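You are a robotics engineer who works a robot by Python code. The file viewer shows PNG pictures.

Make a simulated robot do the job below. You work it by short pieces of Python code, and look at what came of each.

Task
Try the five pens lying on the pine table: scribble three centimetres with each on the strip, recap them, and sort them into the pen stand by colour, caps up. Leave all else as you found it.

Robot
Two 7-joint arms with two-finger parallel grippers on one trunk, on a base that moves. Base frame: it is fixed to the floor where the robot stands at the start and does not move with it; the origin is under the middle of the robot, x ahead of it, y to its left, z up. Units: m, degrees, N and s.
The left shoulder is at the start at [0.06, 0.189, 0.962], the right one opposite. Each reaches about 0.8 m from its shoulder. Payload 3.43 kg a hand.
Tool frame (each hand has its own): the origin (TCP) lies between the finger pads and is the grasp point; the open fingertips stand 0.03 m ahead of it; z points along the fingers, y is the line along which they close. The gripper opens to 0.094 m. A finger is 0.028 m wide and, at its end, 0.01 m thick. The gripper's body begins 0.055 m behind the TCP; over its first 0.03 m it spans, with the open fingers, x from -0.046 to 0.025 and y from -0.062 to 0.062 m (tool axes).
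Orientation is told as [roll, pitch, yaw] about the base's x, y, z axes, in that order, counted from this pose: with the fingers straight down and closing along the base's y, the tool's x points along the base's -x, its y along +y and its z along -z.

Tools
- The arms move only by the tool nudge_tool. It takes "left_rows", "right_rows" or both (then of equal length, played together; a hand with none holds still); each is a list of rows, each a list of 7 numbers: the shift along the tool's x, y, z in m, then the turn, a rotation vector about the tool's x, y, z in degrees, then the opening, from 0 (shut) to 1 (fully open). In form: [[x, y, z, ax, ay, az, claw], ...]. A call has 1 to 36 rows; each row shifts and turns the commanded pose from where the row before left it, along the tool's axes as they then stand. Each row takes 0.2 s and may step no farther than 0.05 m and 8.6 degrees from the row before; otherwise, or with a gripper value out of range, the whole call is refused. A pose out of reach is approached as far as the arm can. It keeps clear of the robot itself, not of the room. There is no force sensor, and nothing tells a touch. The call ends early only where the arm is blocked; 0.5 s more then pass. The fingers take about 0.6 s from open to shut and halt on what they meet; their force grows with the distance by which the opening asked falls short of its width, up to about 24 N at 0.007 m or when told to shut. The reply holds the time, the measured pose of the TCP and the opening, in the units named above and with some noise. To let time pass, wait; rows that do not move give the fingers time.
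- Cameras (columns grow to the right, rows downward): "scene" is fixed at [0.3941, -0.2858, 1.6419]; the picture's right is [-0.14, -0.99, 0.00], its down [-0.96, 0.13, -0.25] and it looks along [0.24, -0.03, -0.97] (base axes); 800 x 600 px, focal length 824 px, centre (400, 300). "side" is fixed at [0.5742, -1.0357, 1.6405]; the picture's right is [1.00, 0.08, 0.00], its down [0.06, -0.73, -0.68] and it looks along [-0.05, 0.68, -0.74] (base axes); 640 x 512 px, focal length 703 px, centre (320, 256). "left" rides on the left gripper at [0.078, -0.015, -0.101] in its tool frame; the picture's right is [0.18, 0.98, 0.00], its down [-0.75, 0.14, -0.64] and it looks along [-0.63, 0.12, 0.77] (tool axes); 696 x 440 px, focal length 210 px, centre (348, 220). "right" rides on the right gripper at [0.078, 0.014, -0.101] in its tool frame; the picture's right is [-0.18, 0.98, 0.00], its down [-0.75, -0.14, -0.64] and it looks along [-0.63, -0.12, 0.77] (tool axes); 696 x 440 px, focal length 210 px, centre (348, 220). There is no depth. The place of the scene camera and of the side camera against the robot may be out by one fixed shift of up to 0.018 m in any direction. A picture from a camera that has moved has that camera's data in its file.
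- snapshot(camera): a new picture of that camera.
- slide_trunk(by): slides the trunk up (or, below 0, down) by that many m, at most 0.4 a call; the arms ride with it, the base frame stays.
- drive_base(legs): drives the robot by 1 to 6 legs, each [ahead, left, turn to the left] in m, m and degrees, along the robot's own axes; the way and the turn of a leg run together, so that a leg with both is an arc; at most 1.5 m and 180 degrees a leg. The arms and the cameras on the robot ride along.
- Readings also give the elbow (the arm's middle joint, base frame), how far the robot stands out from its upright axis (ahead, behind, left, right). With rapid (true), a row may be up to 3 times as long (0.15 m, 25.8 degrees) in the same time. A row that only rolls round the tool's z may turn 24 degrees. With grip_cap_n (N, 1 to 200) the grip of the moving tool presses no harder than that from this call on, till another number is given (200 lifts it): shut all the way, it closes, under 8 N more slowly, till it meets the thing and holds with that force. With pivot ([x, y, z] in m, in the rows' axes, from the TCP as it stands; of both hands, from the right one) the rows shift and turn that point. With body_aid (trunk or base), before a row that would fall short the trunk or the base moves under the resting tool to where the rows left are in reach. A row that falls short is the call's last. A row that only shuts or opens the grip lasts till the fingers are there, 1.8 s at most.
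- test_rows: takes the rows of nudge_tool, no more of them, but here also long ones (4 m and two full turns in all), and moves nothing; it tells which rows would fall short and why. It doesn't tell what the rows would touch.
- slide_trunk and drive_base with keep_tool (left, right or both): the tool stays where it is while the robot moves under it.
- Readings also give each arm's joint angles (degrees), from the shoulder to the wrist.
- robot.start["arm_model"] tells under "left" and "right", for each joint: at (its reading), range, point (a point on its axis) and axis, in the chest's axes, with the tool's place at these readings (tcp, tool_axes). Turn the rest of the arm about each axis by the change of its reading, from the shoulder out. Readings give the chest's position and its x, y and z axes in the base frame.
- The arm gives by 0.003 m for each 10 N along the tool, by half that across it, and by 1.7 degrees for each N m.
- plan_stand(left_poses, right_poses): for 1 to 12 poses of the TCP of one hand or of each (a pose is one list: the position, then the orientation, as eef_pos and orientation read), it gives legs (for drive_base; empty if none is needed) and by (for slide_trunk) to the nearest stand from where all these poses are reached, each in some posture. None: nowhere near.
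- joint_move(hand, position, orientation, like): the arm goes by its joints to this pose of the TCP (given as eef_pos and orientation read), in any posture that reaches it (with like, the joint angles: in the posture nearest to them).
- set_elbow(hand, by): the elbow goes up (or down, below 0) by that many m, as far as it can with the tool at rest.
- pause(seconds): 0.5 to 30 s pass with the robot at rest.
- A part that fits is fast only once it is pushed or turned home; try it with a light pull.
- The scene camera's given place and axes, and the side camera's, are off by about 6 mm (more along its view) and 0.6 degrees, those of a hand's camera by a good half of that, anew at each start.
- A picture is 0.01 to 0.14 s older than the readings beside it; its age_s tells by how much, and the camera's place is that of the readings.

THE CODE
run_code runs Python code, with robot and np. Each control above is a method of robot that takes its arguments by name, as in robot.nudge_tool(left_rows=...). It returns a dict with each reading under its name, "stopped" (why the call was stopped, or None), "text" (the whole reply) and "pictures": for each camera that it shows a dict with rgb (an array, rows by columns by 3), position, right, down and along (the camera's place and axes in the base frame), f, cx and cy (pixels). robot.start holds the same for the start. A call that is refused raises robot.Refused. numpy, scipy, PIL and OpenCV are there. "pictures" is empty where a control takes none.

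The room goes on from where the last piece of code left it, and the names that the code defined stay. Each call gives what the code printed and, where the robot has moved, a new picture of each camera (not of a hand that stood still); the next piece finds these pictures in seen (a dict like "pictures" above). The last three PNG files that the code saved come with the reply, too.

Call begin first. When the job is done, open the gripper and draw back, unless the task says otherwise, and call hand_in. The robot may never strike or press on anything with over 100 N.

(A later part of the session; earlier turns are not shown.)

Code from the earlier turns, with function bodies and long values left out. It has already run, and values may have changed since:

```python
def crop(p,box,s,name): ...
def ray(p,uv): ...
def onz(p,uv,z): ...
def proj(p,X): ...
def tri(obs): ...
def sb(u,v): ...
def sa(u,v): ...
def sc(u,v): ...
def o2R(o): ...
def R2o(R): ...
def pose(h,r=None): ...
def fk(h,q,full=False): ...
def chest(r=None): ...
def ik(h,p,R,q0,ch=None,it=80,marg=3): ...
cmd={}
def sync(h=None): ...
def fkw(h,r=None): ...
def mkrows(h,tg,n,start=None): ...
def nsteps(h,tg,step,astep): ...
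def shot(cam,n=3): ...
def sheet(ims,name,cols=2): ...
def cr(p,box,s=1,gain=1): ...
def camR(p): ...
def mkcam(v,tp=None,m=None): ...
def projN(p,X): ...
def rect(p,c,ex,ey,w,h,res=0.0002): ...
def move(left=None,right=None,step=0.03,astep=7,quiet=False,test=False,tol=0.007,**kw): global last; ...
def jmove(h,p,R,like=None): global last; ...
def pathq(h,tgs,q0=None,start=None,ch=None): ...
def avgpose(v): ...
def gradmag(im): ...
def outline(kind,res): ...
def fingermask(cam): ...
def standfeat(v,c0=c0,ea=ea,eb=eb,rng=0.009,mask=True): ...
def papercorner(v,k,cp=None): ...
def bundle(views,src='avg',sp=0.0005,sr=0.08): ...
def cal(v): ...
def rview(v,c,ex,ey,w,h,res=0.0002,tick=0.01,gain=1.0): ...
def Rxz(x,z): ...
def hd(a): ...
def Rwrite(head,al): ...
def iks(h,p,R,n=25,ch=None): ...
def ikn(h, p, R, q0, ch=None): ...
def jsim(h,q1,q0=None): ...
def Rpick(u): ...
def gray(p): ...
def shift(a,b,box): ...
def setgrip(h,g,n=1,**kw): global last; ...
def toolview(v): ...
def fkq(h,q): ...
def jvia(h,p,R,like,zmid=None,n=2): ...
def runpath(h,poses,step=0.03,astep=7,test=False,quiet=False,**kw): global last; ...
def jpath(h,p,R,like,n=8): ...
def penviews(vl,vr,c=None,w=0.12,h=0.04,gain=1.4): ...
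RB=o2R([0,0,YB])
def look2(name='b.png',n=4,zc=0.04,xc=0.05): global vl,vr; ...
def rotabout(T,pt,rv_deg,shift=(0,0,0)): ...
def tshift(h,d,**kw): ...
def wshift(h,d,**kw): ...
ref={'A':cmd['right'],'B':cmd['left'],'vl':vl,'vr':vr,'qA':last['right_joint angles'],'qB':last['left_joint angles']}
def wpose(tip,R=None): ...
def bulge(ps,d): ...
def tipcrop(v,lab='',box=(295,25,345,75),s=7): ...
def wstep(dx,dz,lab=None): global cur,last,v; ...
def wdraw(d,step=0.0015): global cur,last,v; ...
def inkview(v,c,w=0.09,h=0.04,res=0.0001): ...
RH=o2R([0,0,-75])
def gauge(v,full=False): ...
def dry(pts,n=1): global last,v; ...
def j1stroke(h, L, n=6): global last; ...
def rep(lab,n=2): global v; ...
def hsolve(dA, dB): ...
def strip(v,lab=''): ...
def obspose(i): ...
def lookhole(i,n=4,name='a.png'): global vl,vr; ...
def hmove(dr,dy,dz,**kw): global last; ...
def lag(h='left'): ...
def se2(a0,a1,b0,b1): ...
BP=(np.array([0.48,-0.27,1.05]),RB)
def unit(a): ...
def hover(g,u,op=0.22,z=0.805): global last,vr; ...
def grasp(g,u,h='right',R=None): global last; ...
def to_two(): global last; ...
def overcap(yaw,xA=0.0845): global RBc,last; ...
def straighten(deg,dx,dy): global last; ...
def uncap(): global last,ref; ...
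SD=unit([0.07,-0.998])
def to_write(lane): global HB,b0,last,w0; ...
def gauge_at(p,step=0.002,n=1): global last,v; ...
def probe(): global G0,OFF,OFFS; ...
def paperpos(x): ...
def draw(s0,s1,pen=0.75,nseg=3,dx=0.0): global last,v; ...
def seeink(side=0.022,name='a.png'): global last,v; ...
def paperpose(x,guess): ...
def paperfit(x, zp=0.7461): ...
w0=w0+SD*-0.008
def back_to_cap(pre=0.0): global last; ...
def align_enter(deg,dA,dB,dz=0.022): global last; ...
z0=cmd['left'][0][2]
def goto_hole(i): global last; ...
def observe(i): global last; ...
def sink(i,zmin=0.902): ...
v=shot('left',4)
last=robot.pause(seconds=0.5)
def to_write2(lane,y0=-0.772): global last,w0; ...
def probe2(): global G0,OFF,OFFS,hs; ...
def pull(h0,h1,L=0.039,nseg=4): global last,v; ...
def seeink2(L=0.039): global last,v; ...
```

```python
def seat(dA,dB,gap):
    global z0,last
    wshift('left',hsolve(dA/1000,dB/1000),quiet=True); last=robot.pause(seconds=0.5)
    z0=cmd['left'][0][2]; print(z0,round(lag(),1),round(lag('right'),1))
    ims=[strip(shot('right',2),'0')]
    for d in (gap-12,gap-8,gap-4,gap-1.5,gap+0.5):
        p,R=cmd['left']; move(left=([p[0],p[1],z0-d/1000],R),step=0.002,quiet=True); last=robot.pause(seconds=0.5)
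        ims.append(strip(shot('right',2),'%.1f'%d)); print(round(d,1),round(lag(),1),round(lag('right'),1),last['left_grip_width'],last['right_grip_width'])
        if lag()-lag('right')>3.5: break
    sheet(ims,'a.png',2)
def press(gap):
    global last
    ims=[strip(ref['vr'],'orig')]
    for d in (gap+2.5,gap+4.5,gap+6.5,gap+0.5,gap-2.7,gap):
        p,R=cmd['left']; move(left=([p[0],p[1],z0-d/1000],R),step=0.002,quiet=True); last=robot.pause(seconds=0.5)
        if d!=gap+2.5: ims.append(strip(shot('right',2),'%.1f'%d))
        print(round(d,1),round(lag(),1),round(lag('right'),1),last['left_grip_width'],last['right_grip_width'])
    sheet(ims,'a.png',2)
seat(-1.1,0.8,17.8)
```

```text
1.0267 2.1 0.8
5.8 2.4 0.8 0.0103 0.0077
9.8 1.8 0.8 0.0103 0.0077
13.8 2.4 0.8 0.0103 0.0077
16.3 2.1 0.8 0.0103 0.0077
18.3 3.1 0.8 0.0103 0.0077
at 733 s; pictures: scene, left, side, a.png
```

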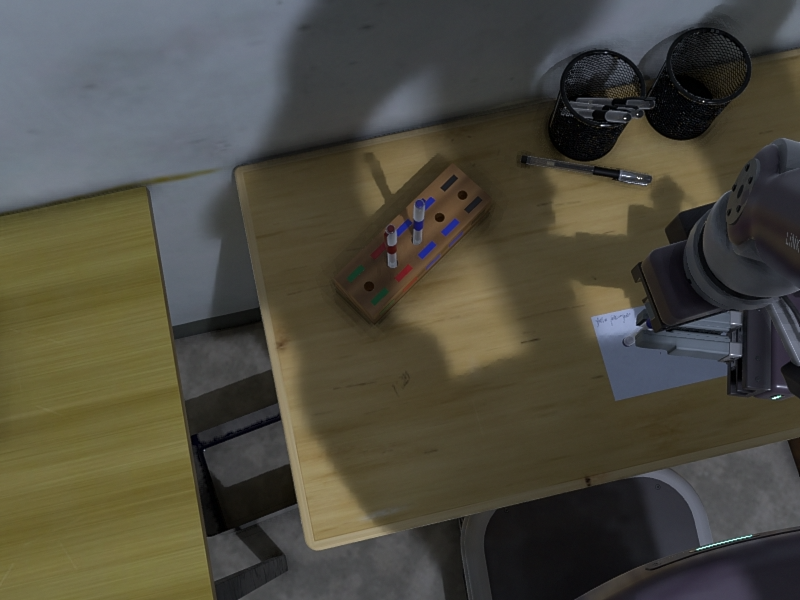

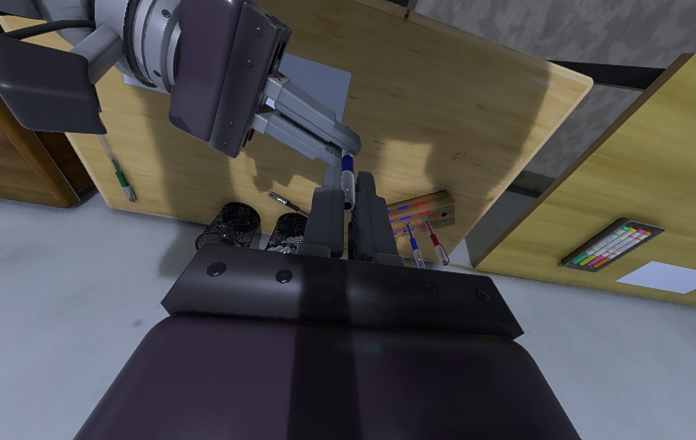

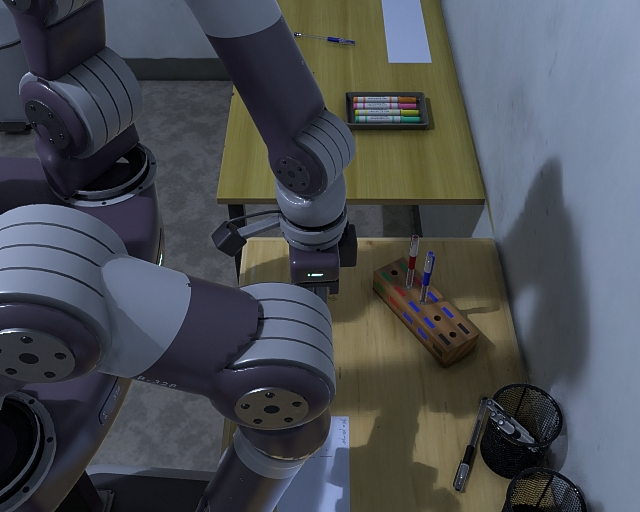

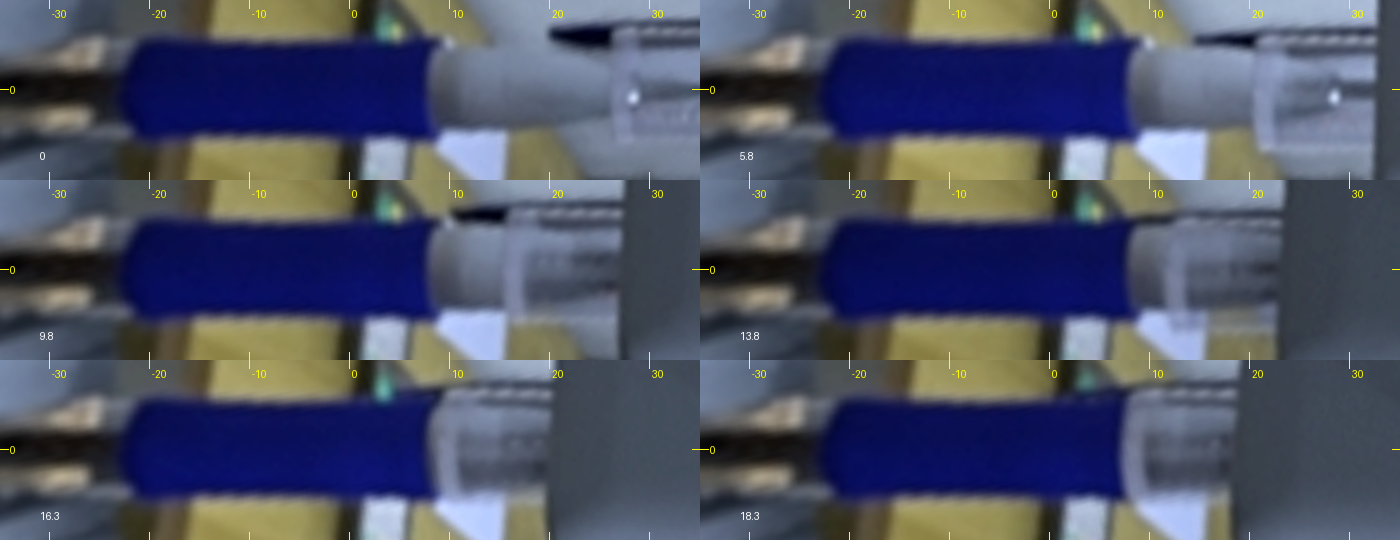

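```python
press(17.6)
```

```text
20.1 3.9 -0.1 0.0103 0.0077
22.1 4.8 -0.8 0.0103 0.0077
24.1 6.6 -0.9 0.0103 0.0077
18.1 2.4 0.4 0.0103 0.0077
14.9 1.0 2.0 0.0103 0.0077
17.6 2.1 0.7 0.0103 0.0077
at 740 s; pictures: scene, side, a.png
```

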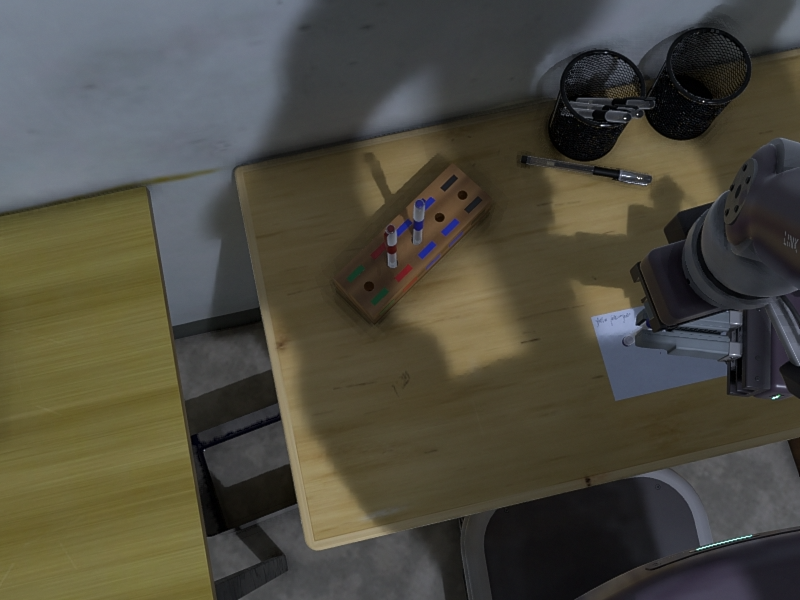

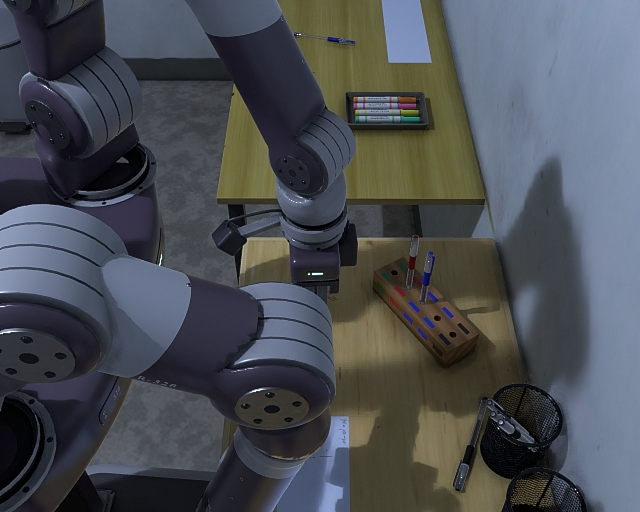

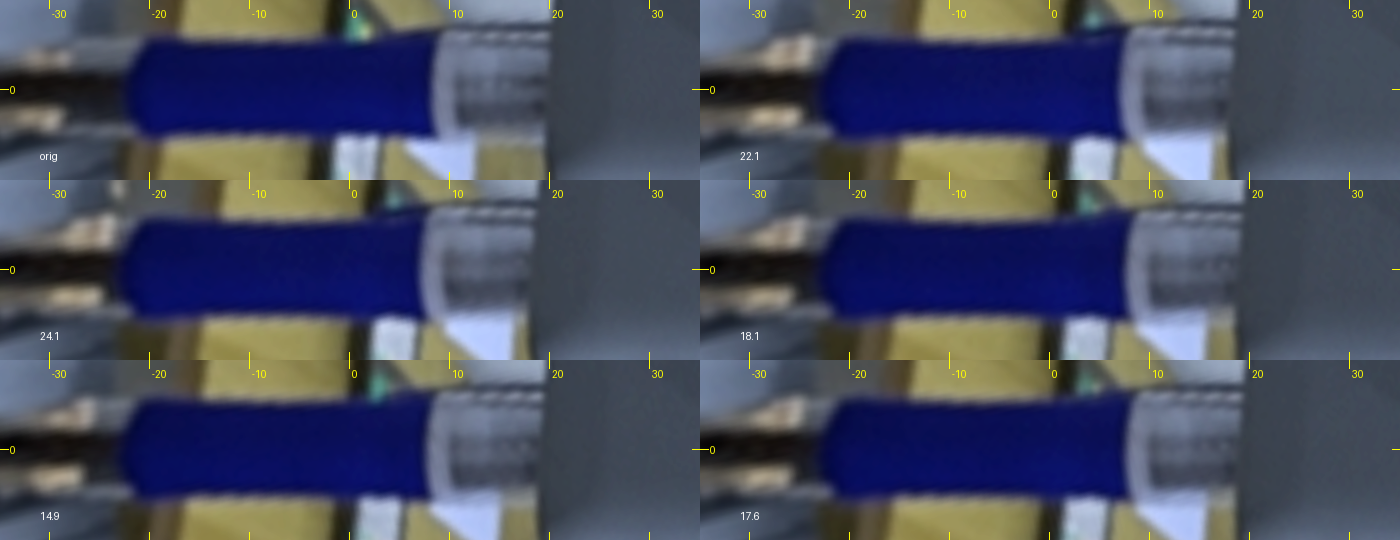

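```python
print(setgrip('right',0.3)); last=robot.pause(seconds=0.5)
tshift('right',[0,0,-0.05],step=0.015,quiet=True); print(last['left_grip_width'])
goto_hole(3); observe(3)
```

```text
0.0279
0.0103
left [ 0.6923 -0.3698  1.0016] err [0.1 1.4 1.6] [ 0.1 -0.   0.2] w 0.0103 q [  3  28  24  81   0  46 -55] cz 1.1617
right [ 0.5199 -0.5789  0.9241] err [-0.3  1.8 -0.3] [-0.1  0.1 -0. ] w 0.0279 q [ -2   7  80  80 -94 -60  14] cz 1.1537
right [ 0.6332 -0.4182  0.8714] err [-1.5  1.2 -0.6] [-0.3  0.3  0.1] w 0.0754 q [-44  28  79  53   5 -40  -2] cz 1.1568
left [ 0.6929 -0.3711  0.9495] err [ 0.7  0.1 -0.2] [ 0.1 -0.1  0.2] w 0.0103 q [  2  33  26  80   0  40 -55] cz 1.1568
at 759 s; pictures: scene, right, left, side, a.png
```

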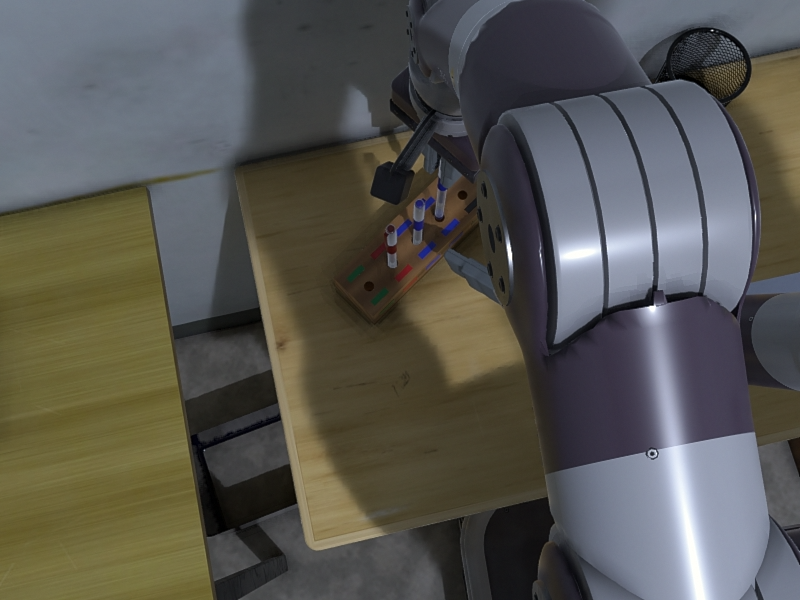

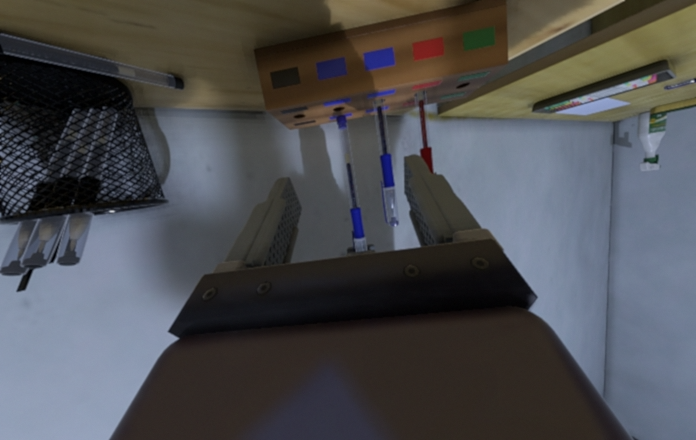

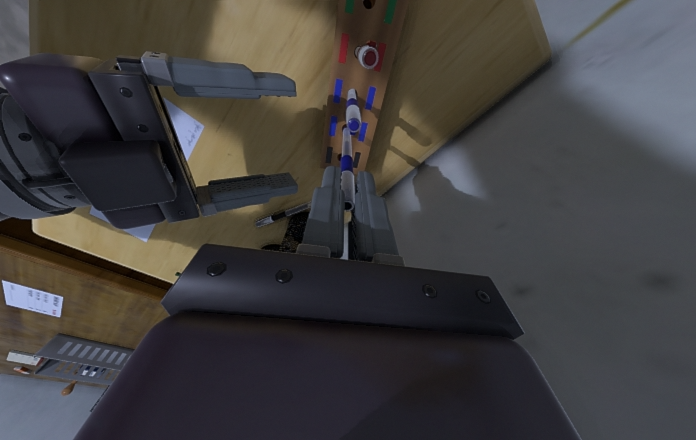

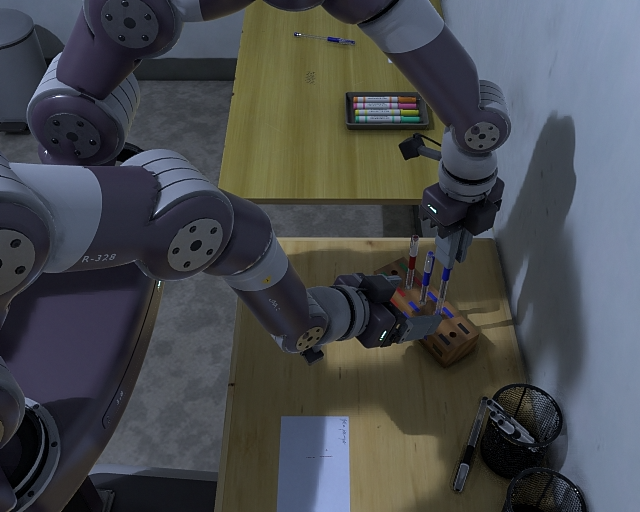

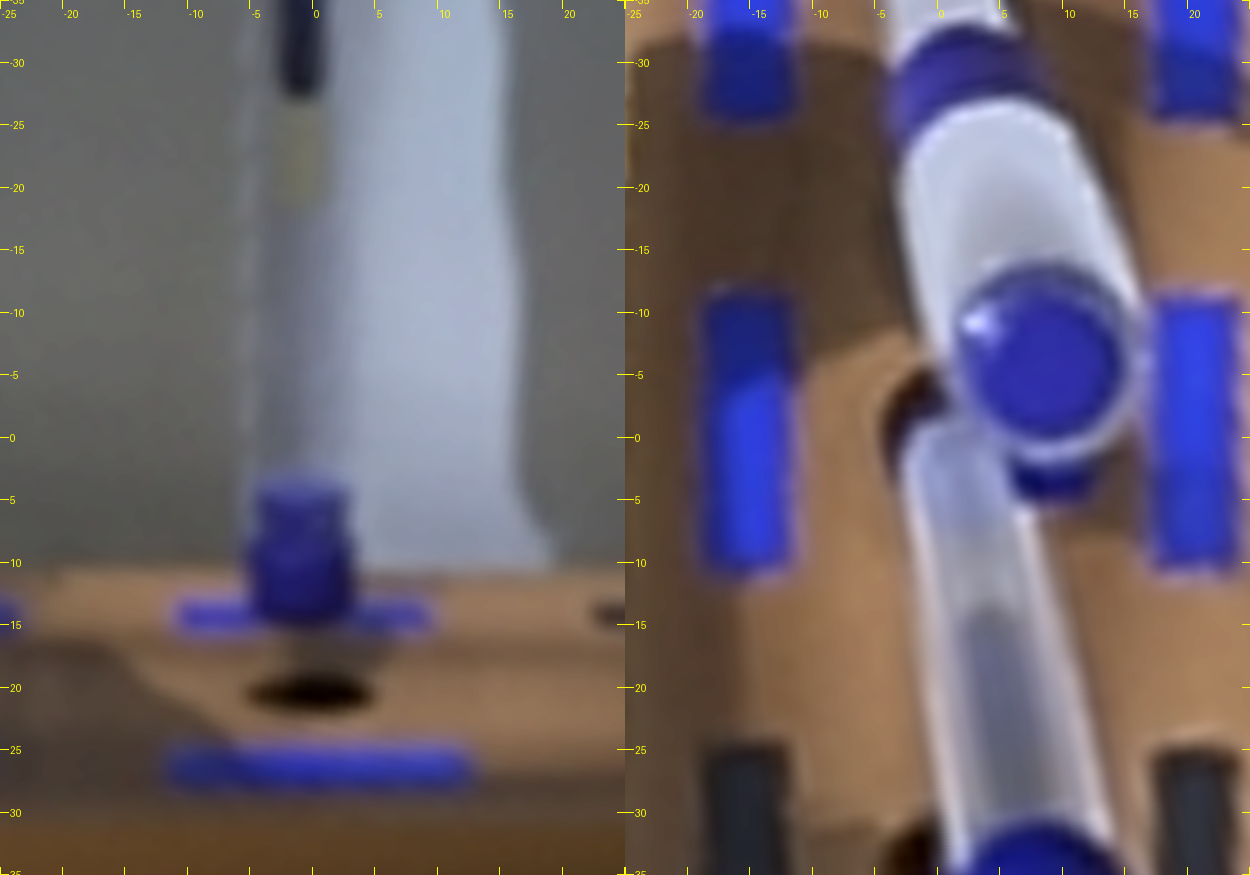

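```python
hmove(0.7,-1.0,-3.5); lookhole(3)
```

```text
B z 0.9462 fk err [0.8 1.1 1.7] w 0.0103
at 760 s; pictures: scene, left, side, a.png
```

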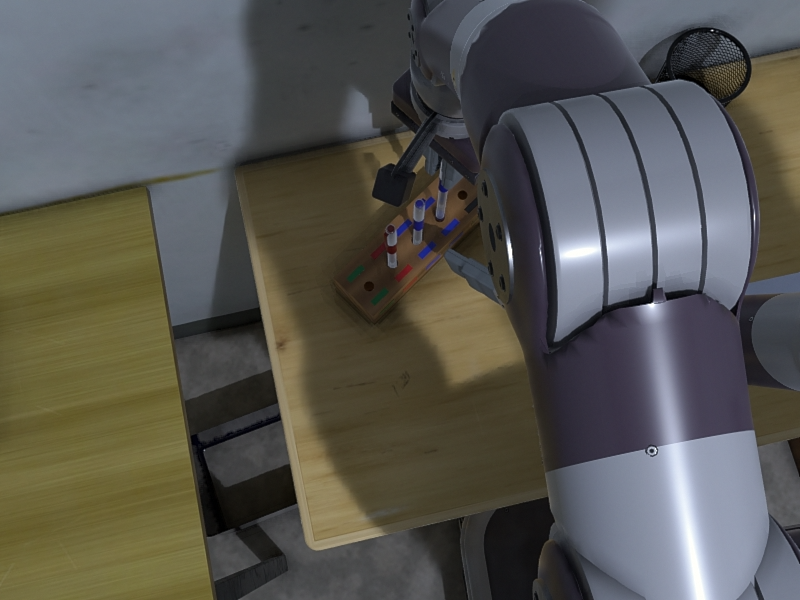

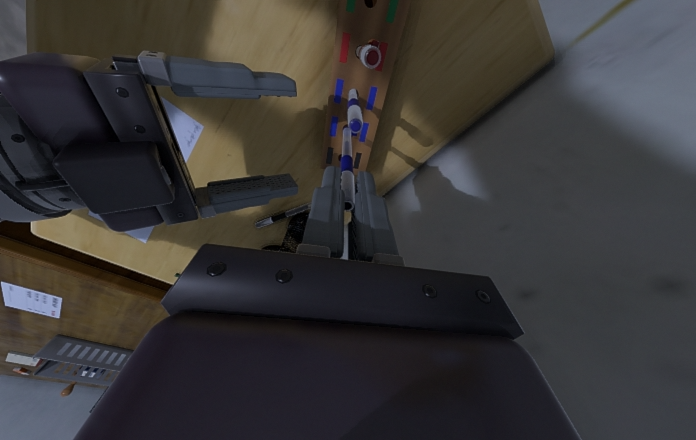

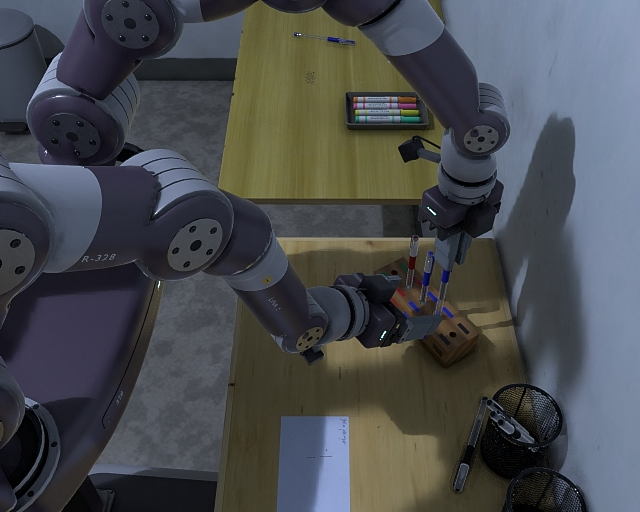

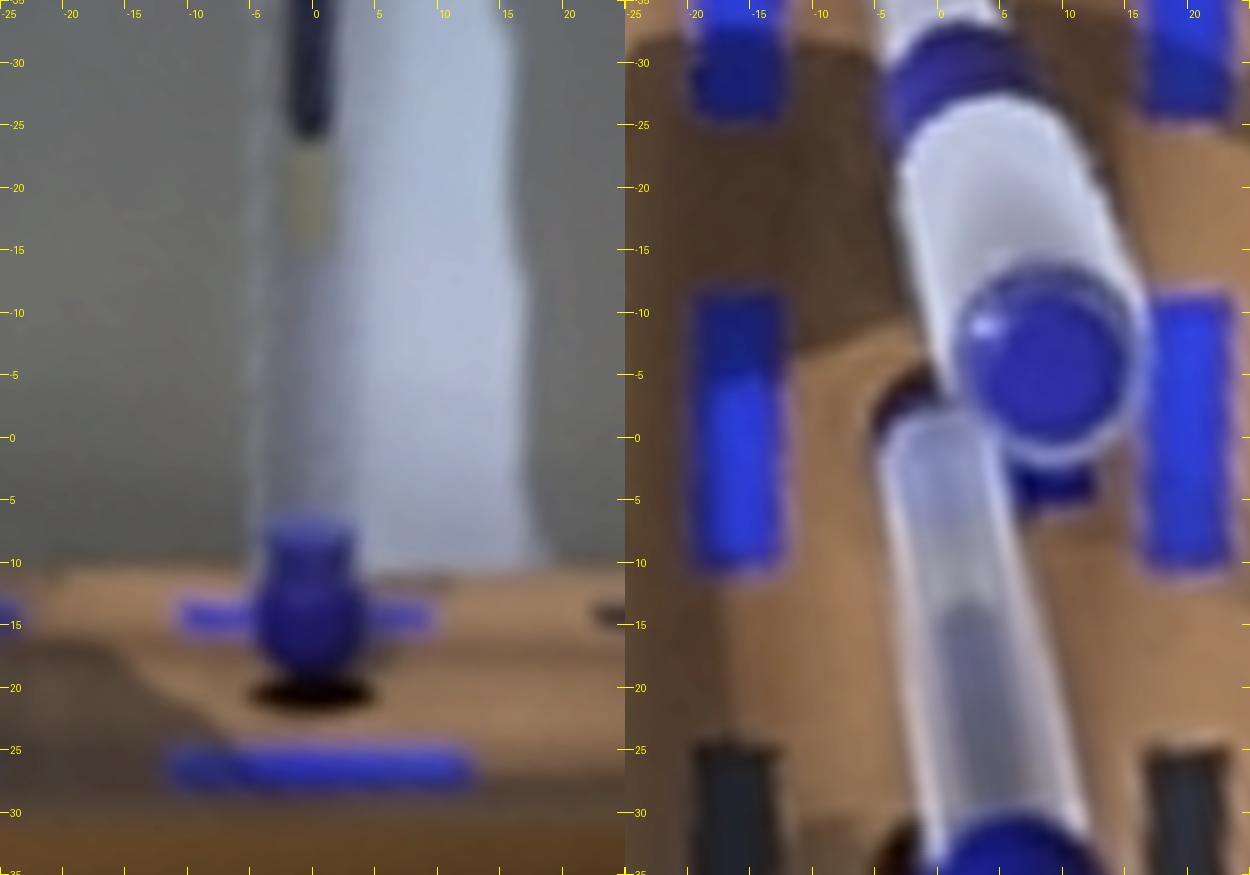

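```python
hmove(0,-0.2,-1.0); sink(3,zmin=0.9045)
```

```text
B z 0.9452 fk err [0.4 1.2 1.7] w 0.0103
B z 0.9422 fk err [-0.2  1.1  0.8] w 0.0103
B z 0.9392 fk err [-0.5  1.1  1.6] w 0.0103
B z 0.9362 fk err [-0.7  1.1  1.4] w 0.0103
B z 0.9332 fk err [-0.3  1.1  1.8] w 0.0103
B z 0.9302 fk err [-0.6  1.1  1.6] w 0.0103
B z 0.9272 fk err [-0.7  1.3  2. ] w 0.0103
B z 0.9242 fk err [-0.7  1.3  1.4] w 0.0103
B z 0.9212 fk err [-0.4  1.3  1.8] w 0.0103
B z 0.9182 fk err [-1.4  1.2  0.9] w 0.0103
B z 0.9152 fk err [-0.5  1.3  1.6] w 0.0103
B z 0.9122 fk err [-0.3  1.3  1.6] w 0.0103
B z 0.9092 fk err [-0.5  1.3  2. ] w 0.0103
B z 0.9062 fk err [0.3 1.1 1.2] w 0.0103
B z 0.9032 fk err [-0.6  0.4  3.9] w 0.0103
at 776 s; pictures: scene, left, side, a.png
```

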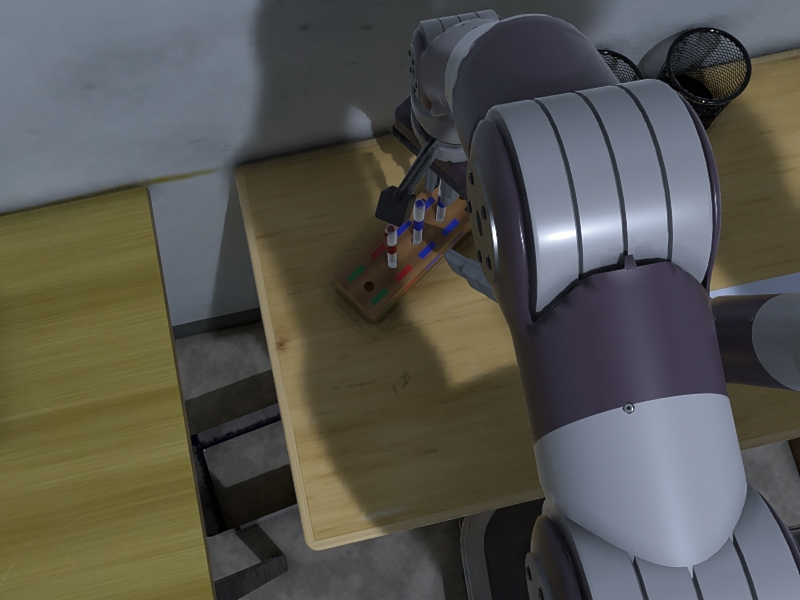

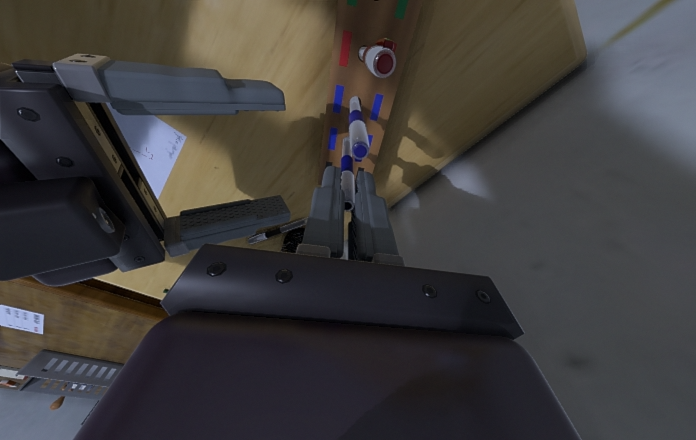

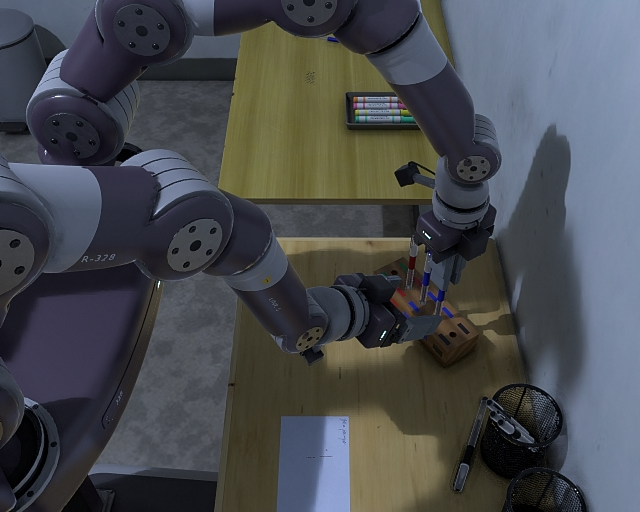

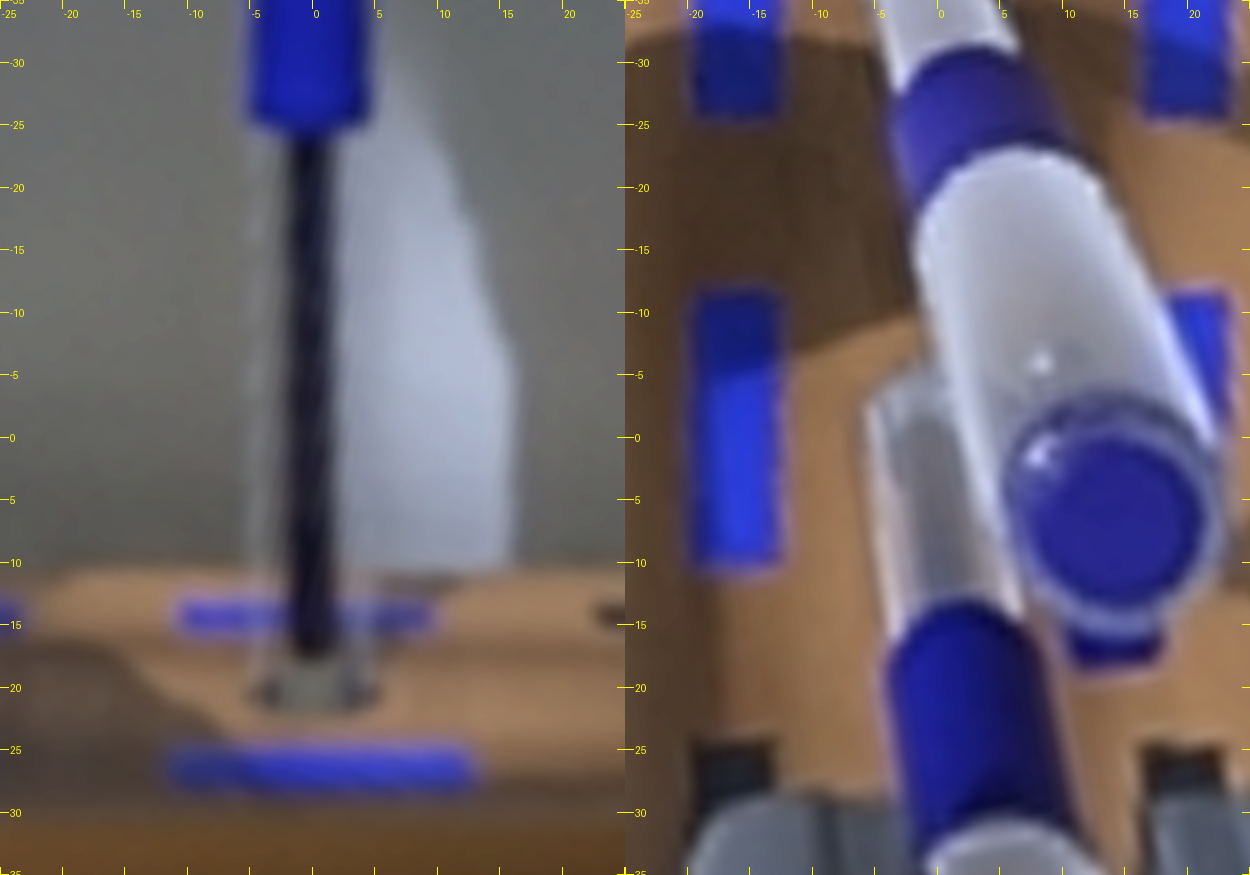

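```python
hmove(0,0,2.8); print(setgrip('left',0.28)); last=robot.pause(seconds=0.5)
wshift('left',[0,0,0.07],step=0.01,quiet=True)
tshift('right',[0,0,-0.05],quiet=True); move(right=wpose([0.52,-0.62,0.86]))
jmove('right',np.array([0.52,-0.88,0.98]),o2R([0,0,-90]),[20,20,20,115,0,25,70])
move(left=([0.60,-0.33,1.03],RB),quiet=True); move(left=BP,quiet=True)
u=unit(np.array([0.824-0.672,-0.884+0.898,0])); g=np.array([0.824,-0.884])-0.085*u[:2]; print(u,g)
print([j['range'] for j in robot.start['arm_model']['right']['joints']] if 'joints' in robot.start['arm_model']['right'] else robot.start['arm_model']['right'].keys())
for z in (0.92,0.776): print(ik('right',np.array([*g,z]),Rpick(u),[10,45,28,70,0,30,160]))
move(right=([0.70,-0.88,0.92],Rpick(hd(60)),0.22)); last=robot.pause(seconds=0.5)
vr=cal(shot('right',3)); rview(vr,[0.76,-0.89,0.7461],[1,0,0],[0,-1,0],0.3,0.2,0.00025,tick=0.02,gain=1.3).save('a.png')
```

```text
B z 0.906 fk err [-0.1  0.4  1.7] w 0.0103
0.0262
right [ 0.5195 -0.5998  0.9394] err [-0.7  0.9  1. ] [-0.3 -0.1  0. ] w 0.0754 q [  2   8  75  86 -98 -61  12] cz 1.1601
J right [ 0.5207 -0.8797  0.9804] err [0.7 0.3 0.4] [-0.   0.1  0.2] q [ 22   7  39 112   0  22  68] cz 1.1786 None
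[0.9958 0.0917 0.    ] [ 0.7394 -0.8918]
dict_keys(['at', 'range', 'point', 'axis', 'slides', 'tcp', 'tool_axes'])
(array([ 14.2384,  52.2926,  20.6203,  60.8813,   0.0465,  46.2252,
       160.4788]), np.float64(0.0001479818952628246))
(array([ 14.2263,  75.4631,  19.2916,  46.0386,   0.0643,  39.2346,
       160.4669]), np.float64(3.339310714210366e-06))
right [ 0.7007 -0.8817  0.9204] err [ 0.7 -1.7  0.4] [-0.3  0.3 -0. ] w 0.0212 q [ 14  40  31  69   0  41 106] cz 1.1686
at 791 s; pictures: scene, right, left, side, a.png
```

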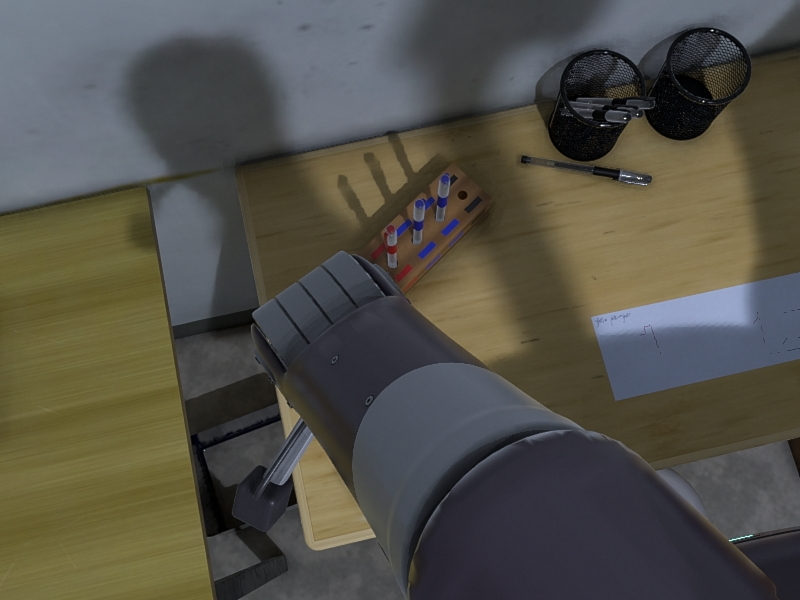

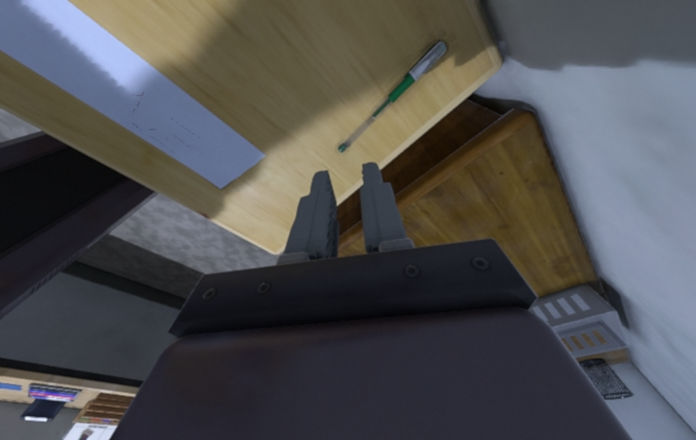

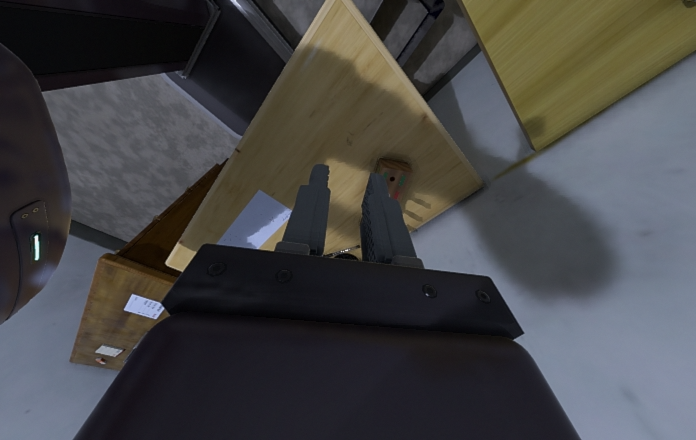

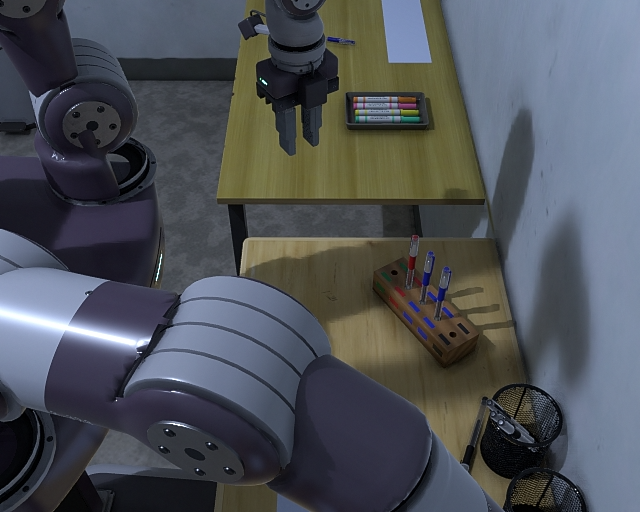

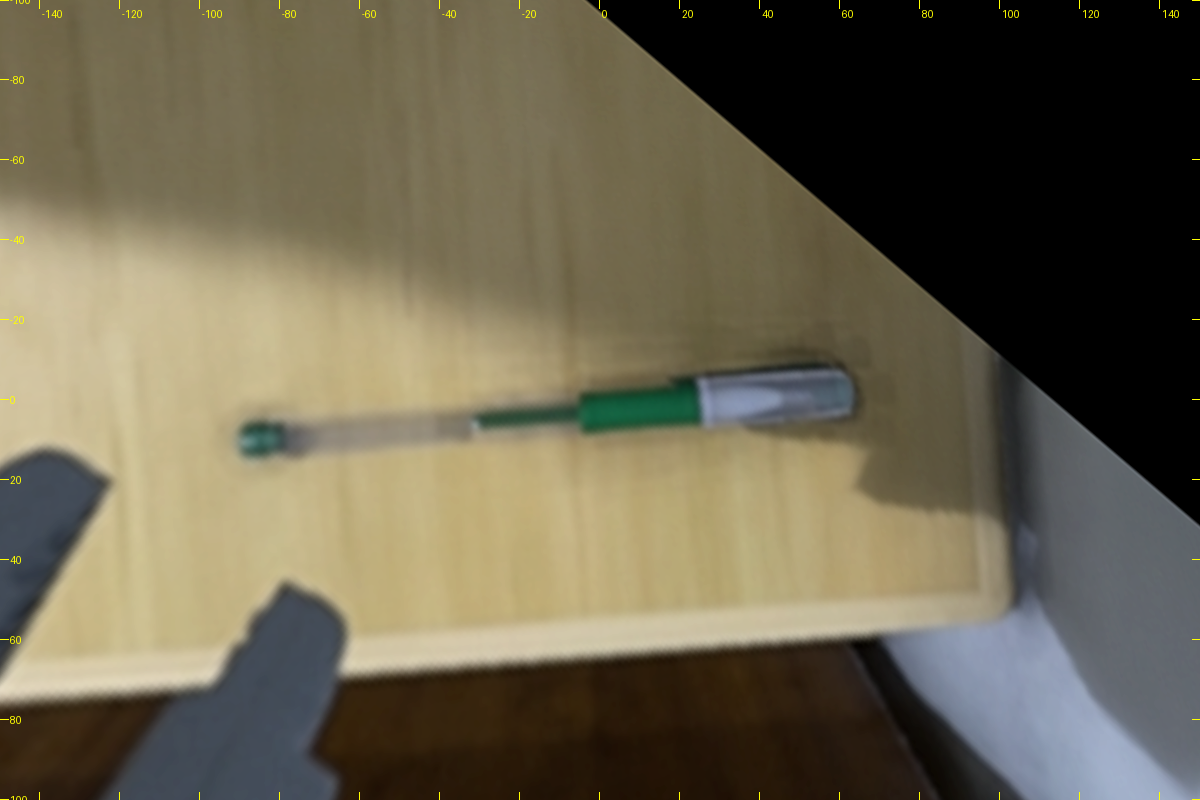

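```python
print(robot.start['arm_model']['right']['range'])
u=unit(hd(4.7)); g=np.array([0.8225,-0.8878])-0.085*u[:2]
move(right=([0.71,-0.89,0.92],Rpick(u),0.22))
hover(g,u,z=0.81)
```

```text
[[-129.0, 129.0], [-18.0, 155.0], [-26.0, 95.0], [2.0, 147.0], [-164.0, 164.0], [-115.0, 55.0], [-172.0, 172.0]]
right [ 0.7106 -0.8897  0.9206] err [0.6 0.3 0.6] [ 0.1 -0.2  0.1] w 0.0212 q [ 15  42  29  66   0  42 160] cz 1.1686
right [ 0.7381 -0.8966  0.9005] err [ 0.3 -1.8  0.5] [ 0.2 -0.1  0.1] w 0.0212 q [ 15  50  25  58   0  46 160] cz 1.1604
right [ 0.7391 -0.8947  0.8106] err [1.3 0.1 0.6] [ 0.2 -0.2  0.1] w 0.0212 q [ 15  64  25  51   0  40 160] cz 1.1603
at 796 s; pictures: scene, right, side, a.png
```

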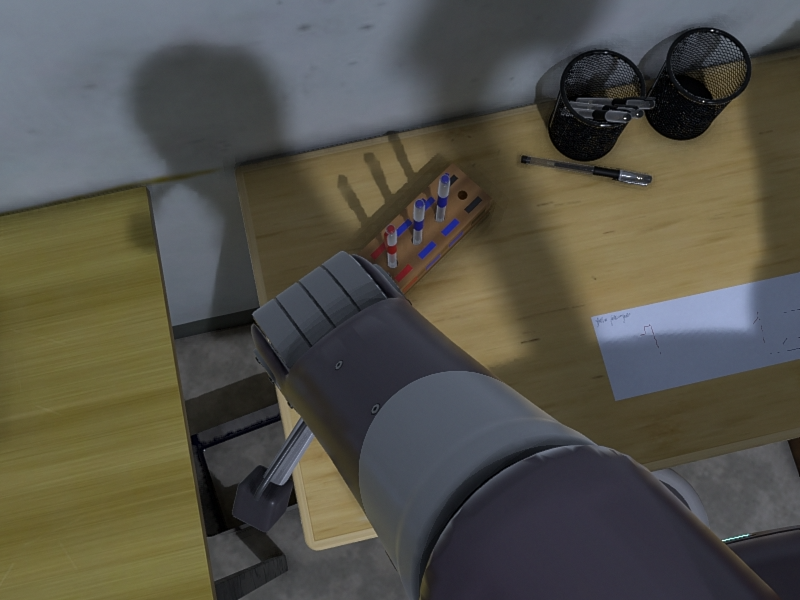

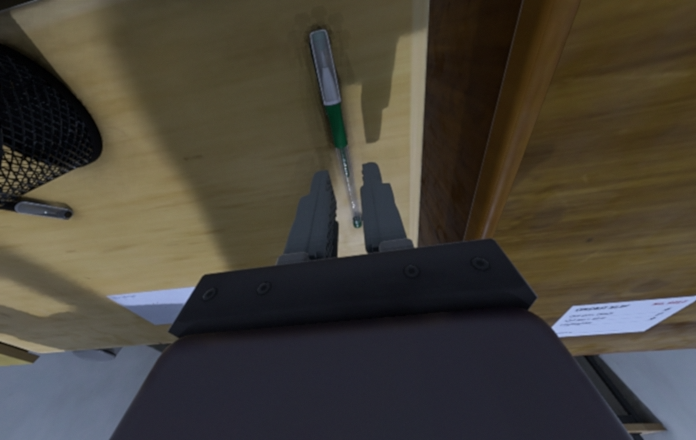

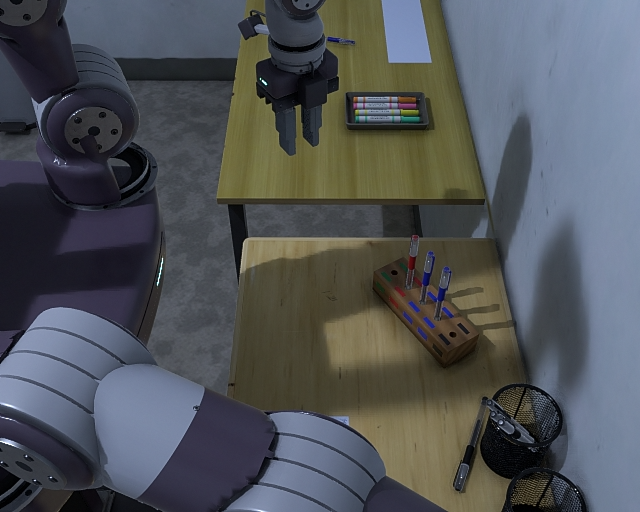

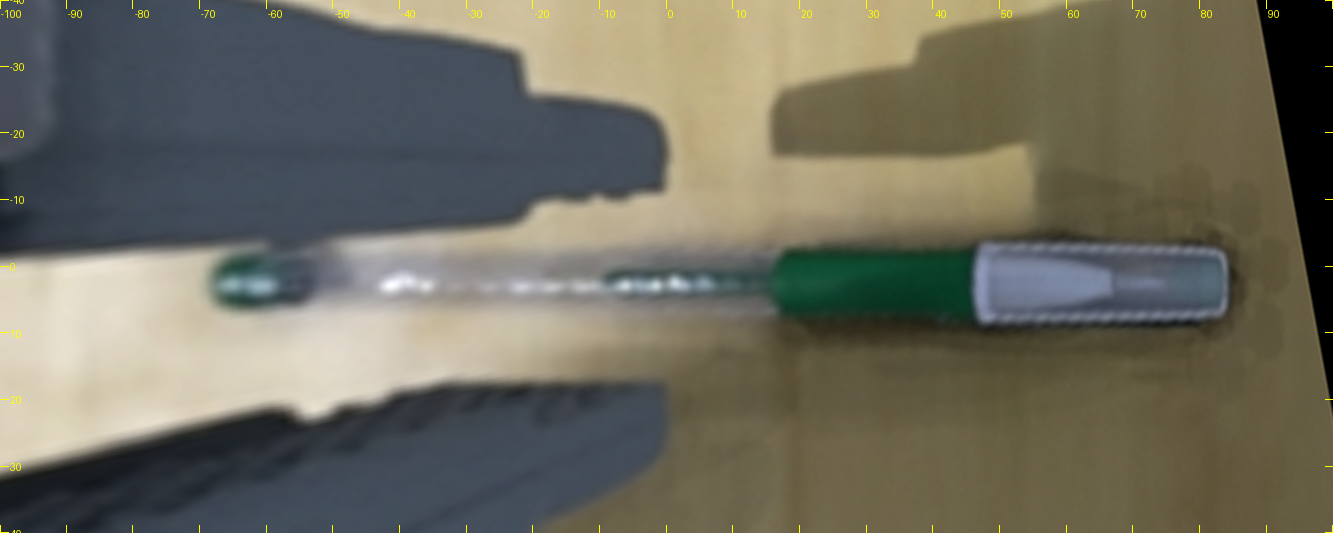

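```python
R=Rpick(u); g=g-0.0027*R[:2,1]-0.0*u[:2]
move(right=([g[0],g[1],0.80],R),step=0.01,quiet=True)
grasp(g,u)
wshift('right',[-0.04,0.0,0.05],step=0.015,quiet=True); last=robot.pause(seconds=0.5)
vr=shot('right',3); rview(toolview(vr),[0.02,0,0.0225],[1,0,0],[0,-1,0],0.18,0.04,0.00015,gain=1.3).save('a.png')
move(right=([0.66,-0.86,0.93],R),quiet=True); move(right=([0.62,-0.78,0.96],Rpick(hd(77))))
```

```text
z offset [-1.  -1.5 -0.6]
right [ 0.7374 -0.8925  0.7766] err [-0.2 -0.4  0.6] [ 0.  -0.2  0.2] w 0.0212 q [ 14  70  24  47   0  39 160] cz 1.1603
width 0.0077
right [ 0.6185 -0.7793  0.9597] err [-1.5  0.7 -0.3] [-0.1  0.2 -0. ] w 0.0077 q [  2  17  38  92   0  32 101] cz 1.1616
at 808 s; pictures: scene, right, side, a.png
```

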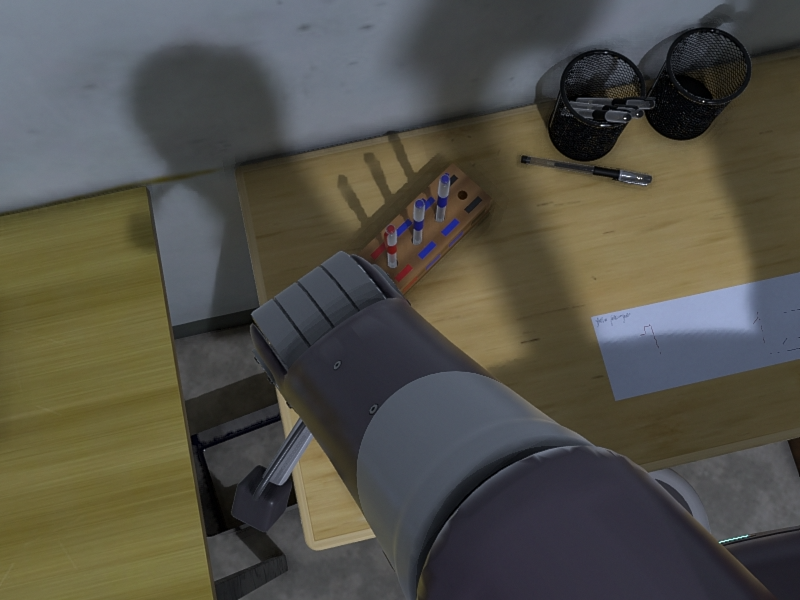

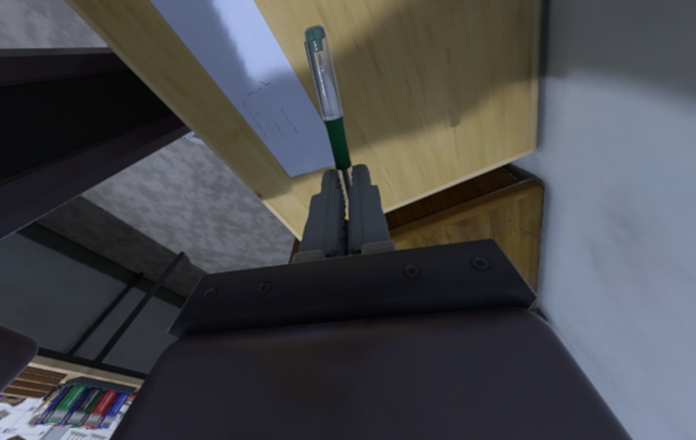

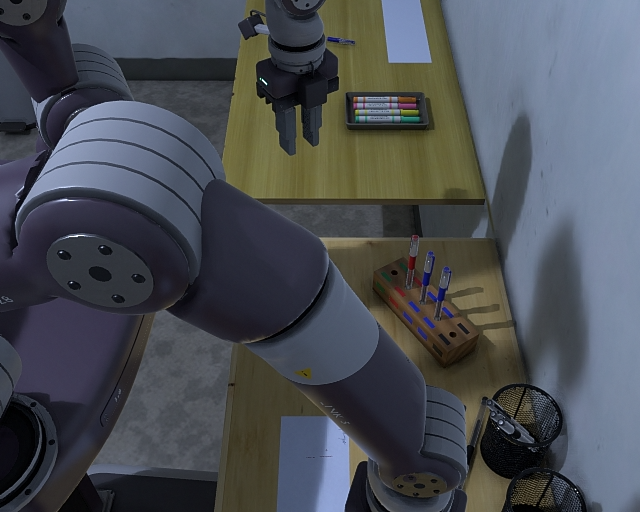

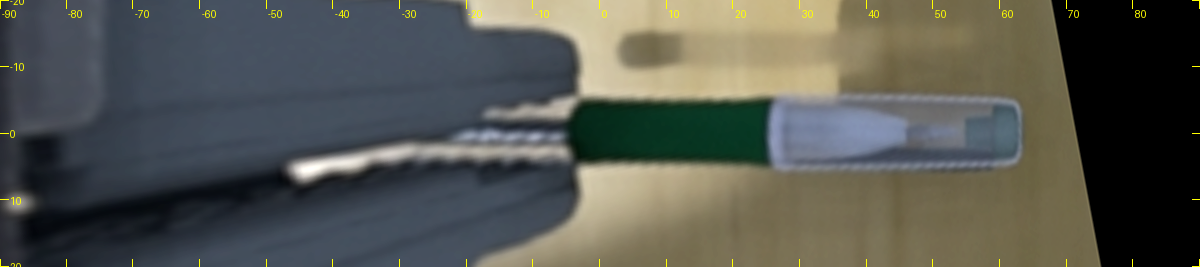

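```python
to_two(); overcap(-52.7,xA=0.0835)
```

```text
right [ 0.5005 -0.6011  0.9806] err [ 0.5 -1.1  0.6] [-0.   0.3 -0.1] w 0.0077 q [-34   3  42 108   0  28 136] cz 1.1616
J right [ 0.5654 -0.5552  0.9977] err [-0.6 -0.   0.5] [ 0.1  0.2 -0.2] q [-34   1  44 106  -1   6 138] cz 1.162 None
J right [ 0.635  -0.5078  1.0625] err [-1.  1. -0.] [ 0.   0.  -0.2] q [-34   2  44 106   1 -24 136] cz 1.1646 None
right [ 0.5133 -0.5445  0.9206] err [0.  0.6 0.6] [0.2 0.2 0.1] w 0.0077 q [ -7  45  65  86 -69 -96 166] cz 1.165
left [ 0.5185 -0.5232  1.0102] err [-0.6 -0.   2.2] [0.2 0.1 0.2] w 0.0233 q [-26   1  39 109   0  31 -26] cz 1.1703
at 821 s; pictures: scene, right, left, side, b.png
```

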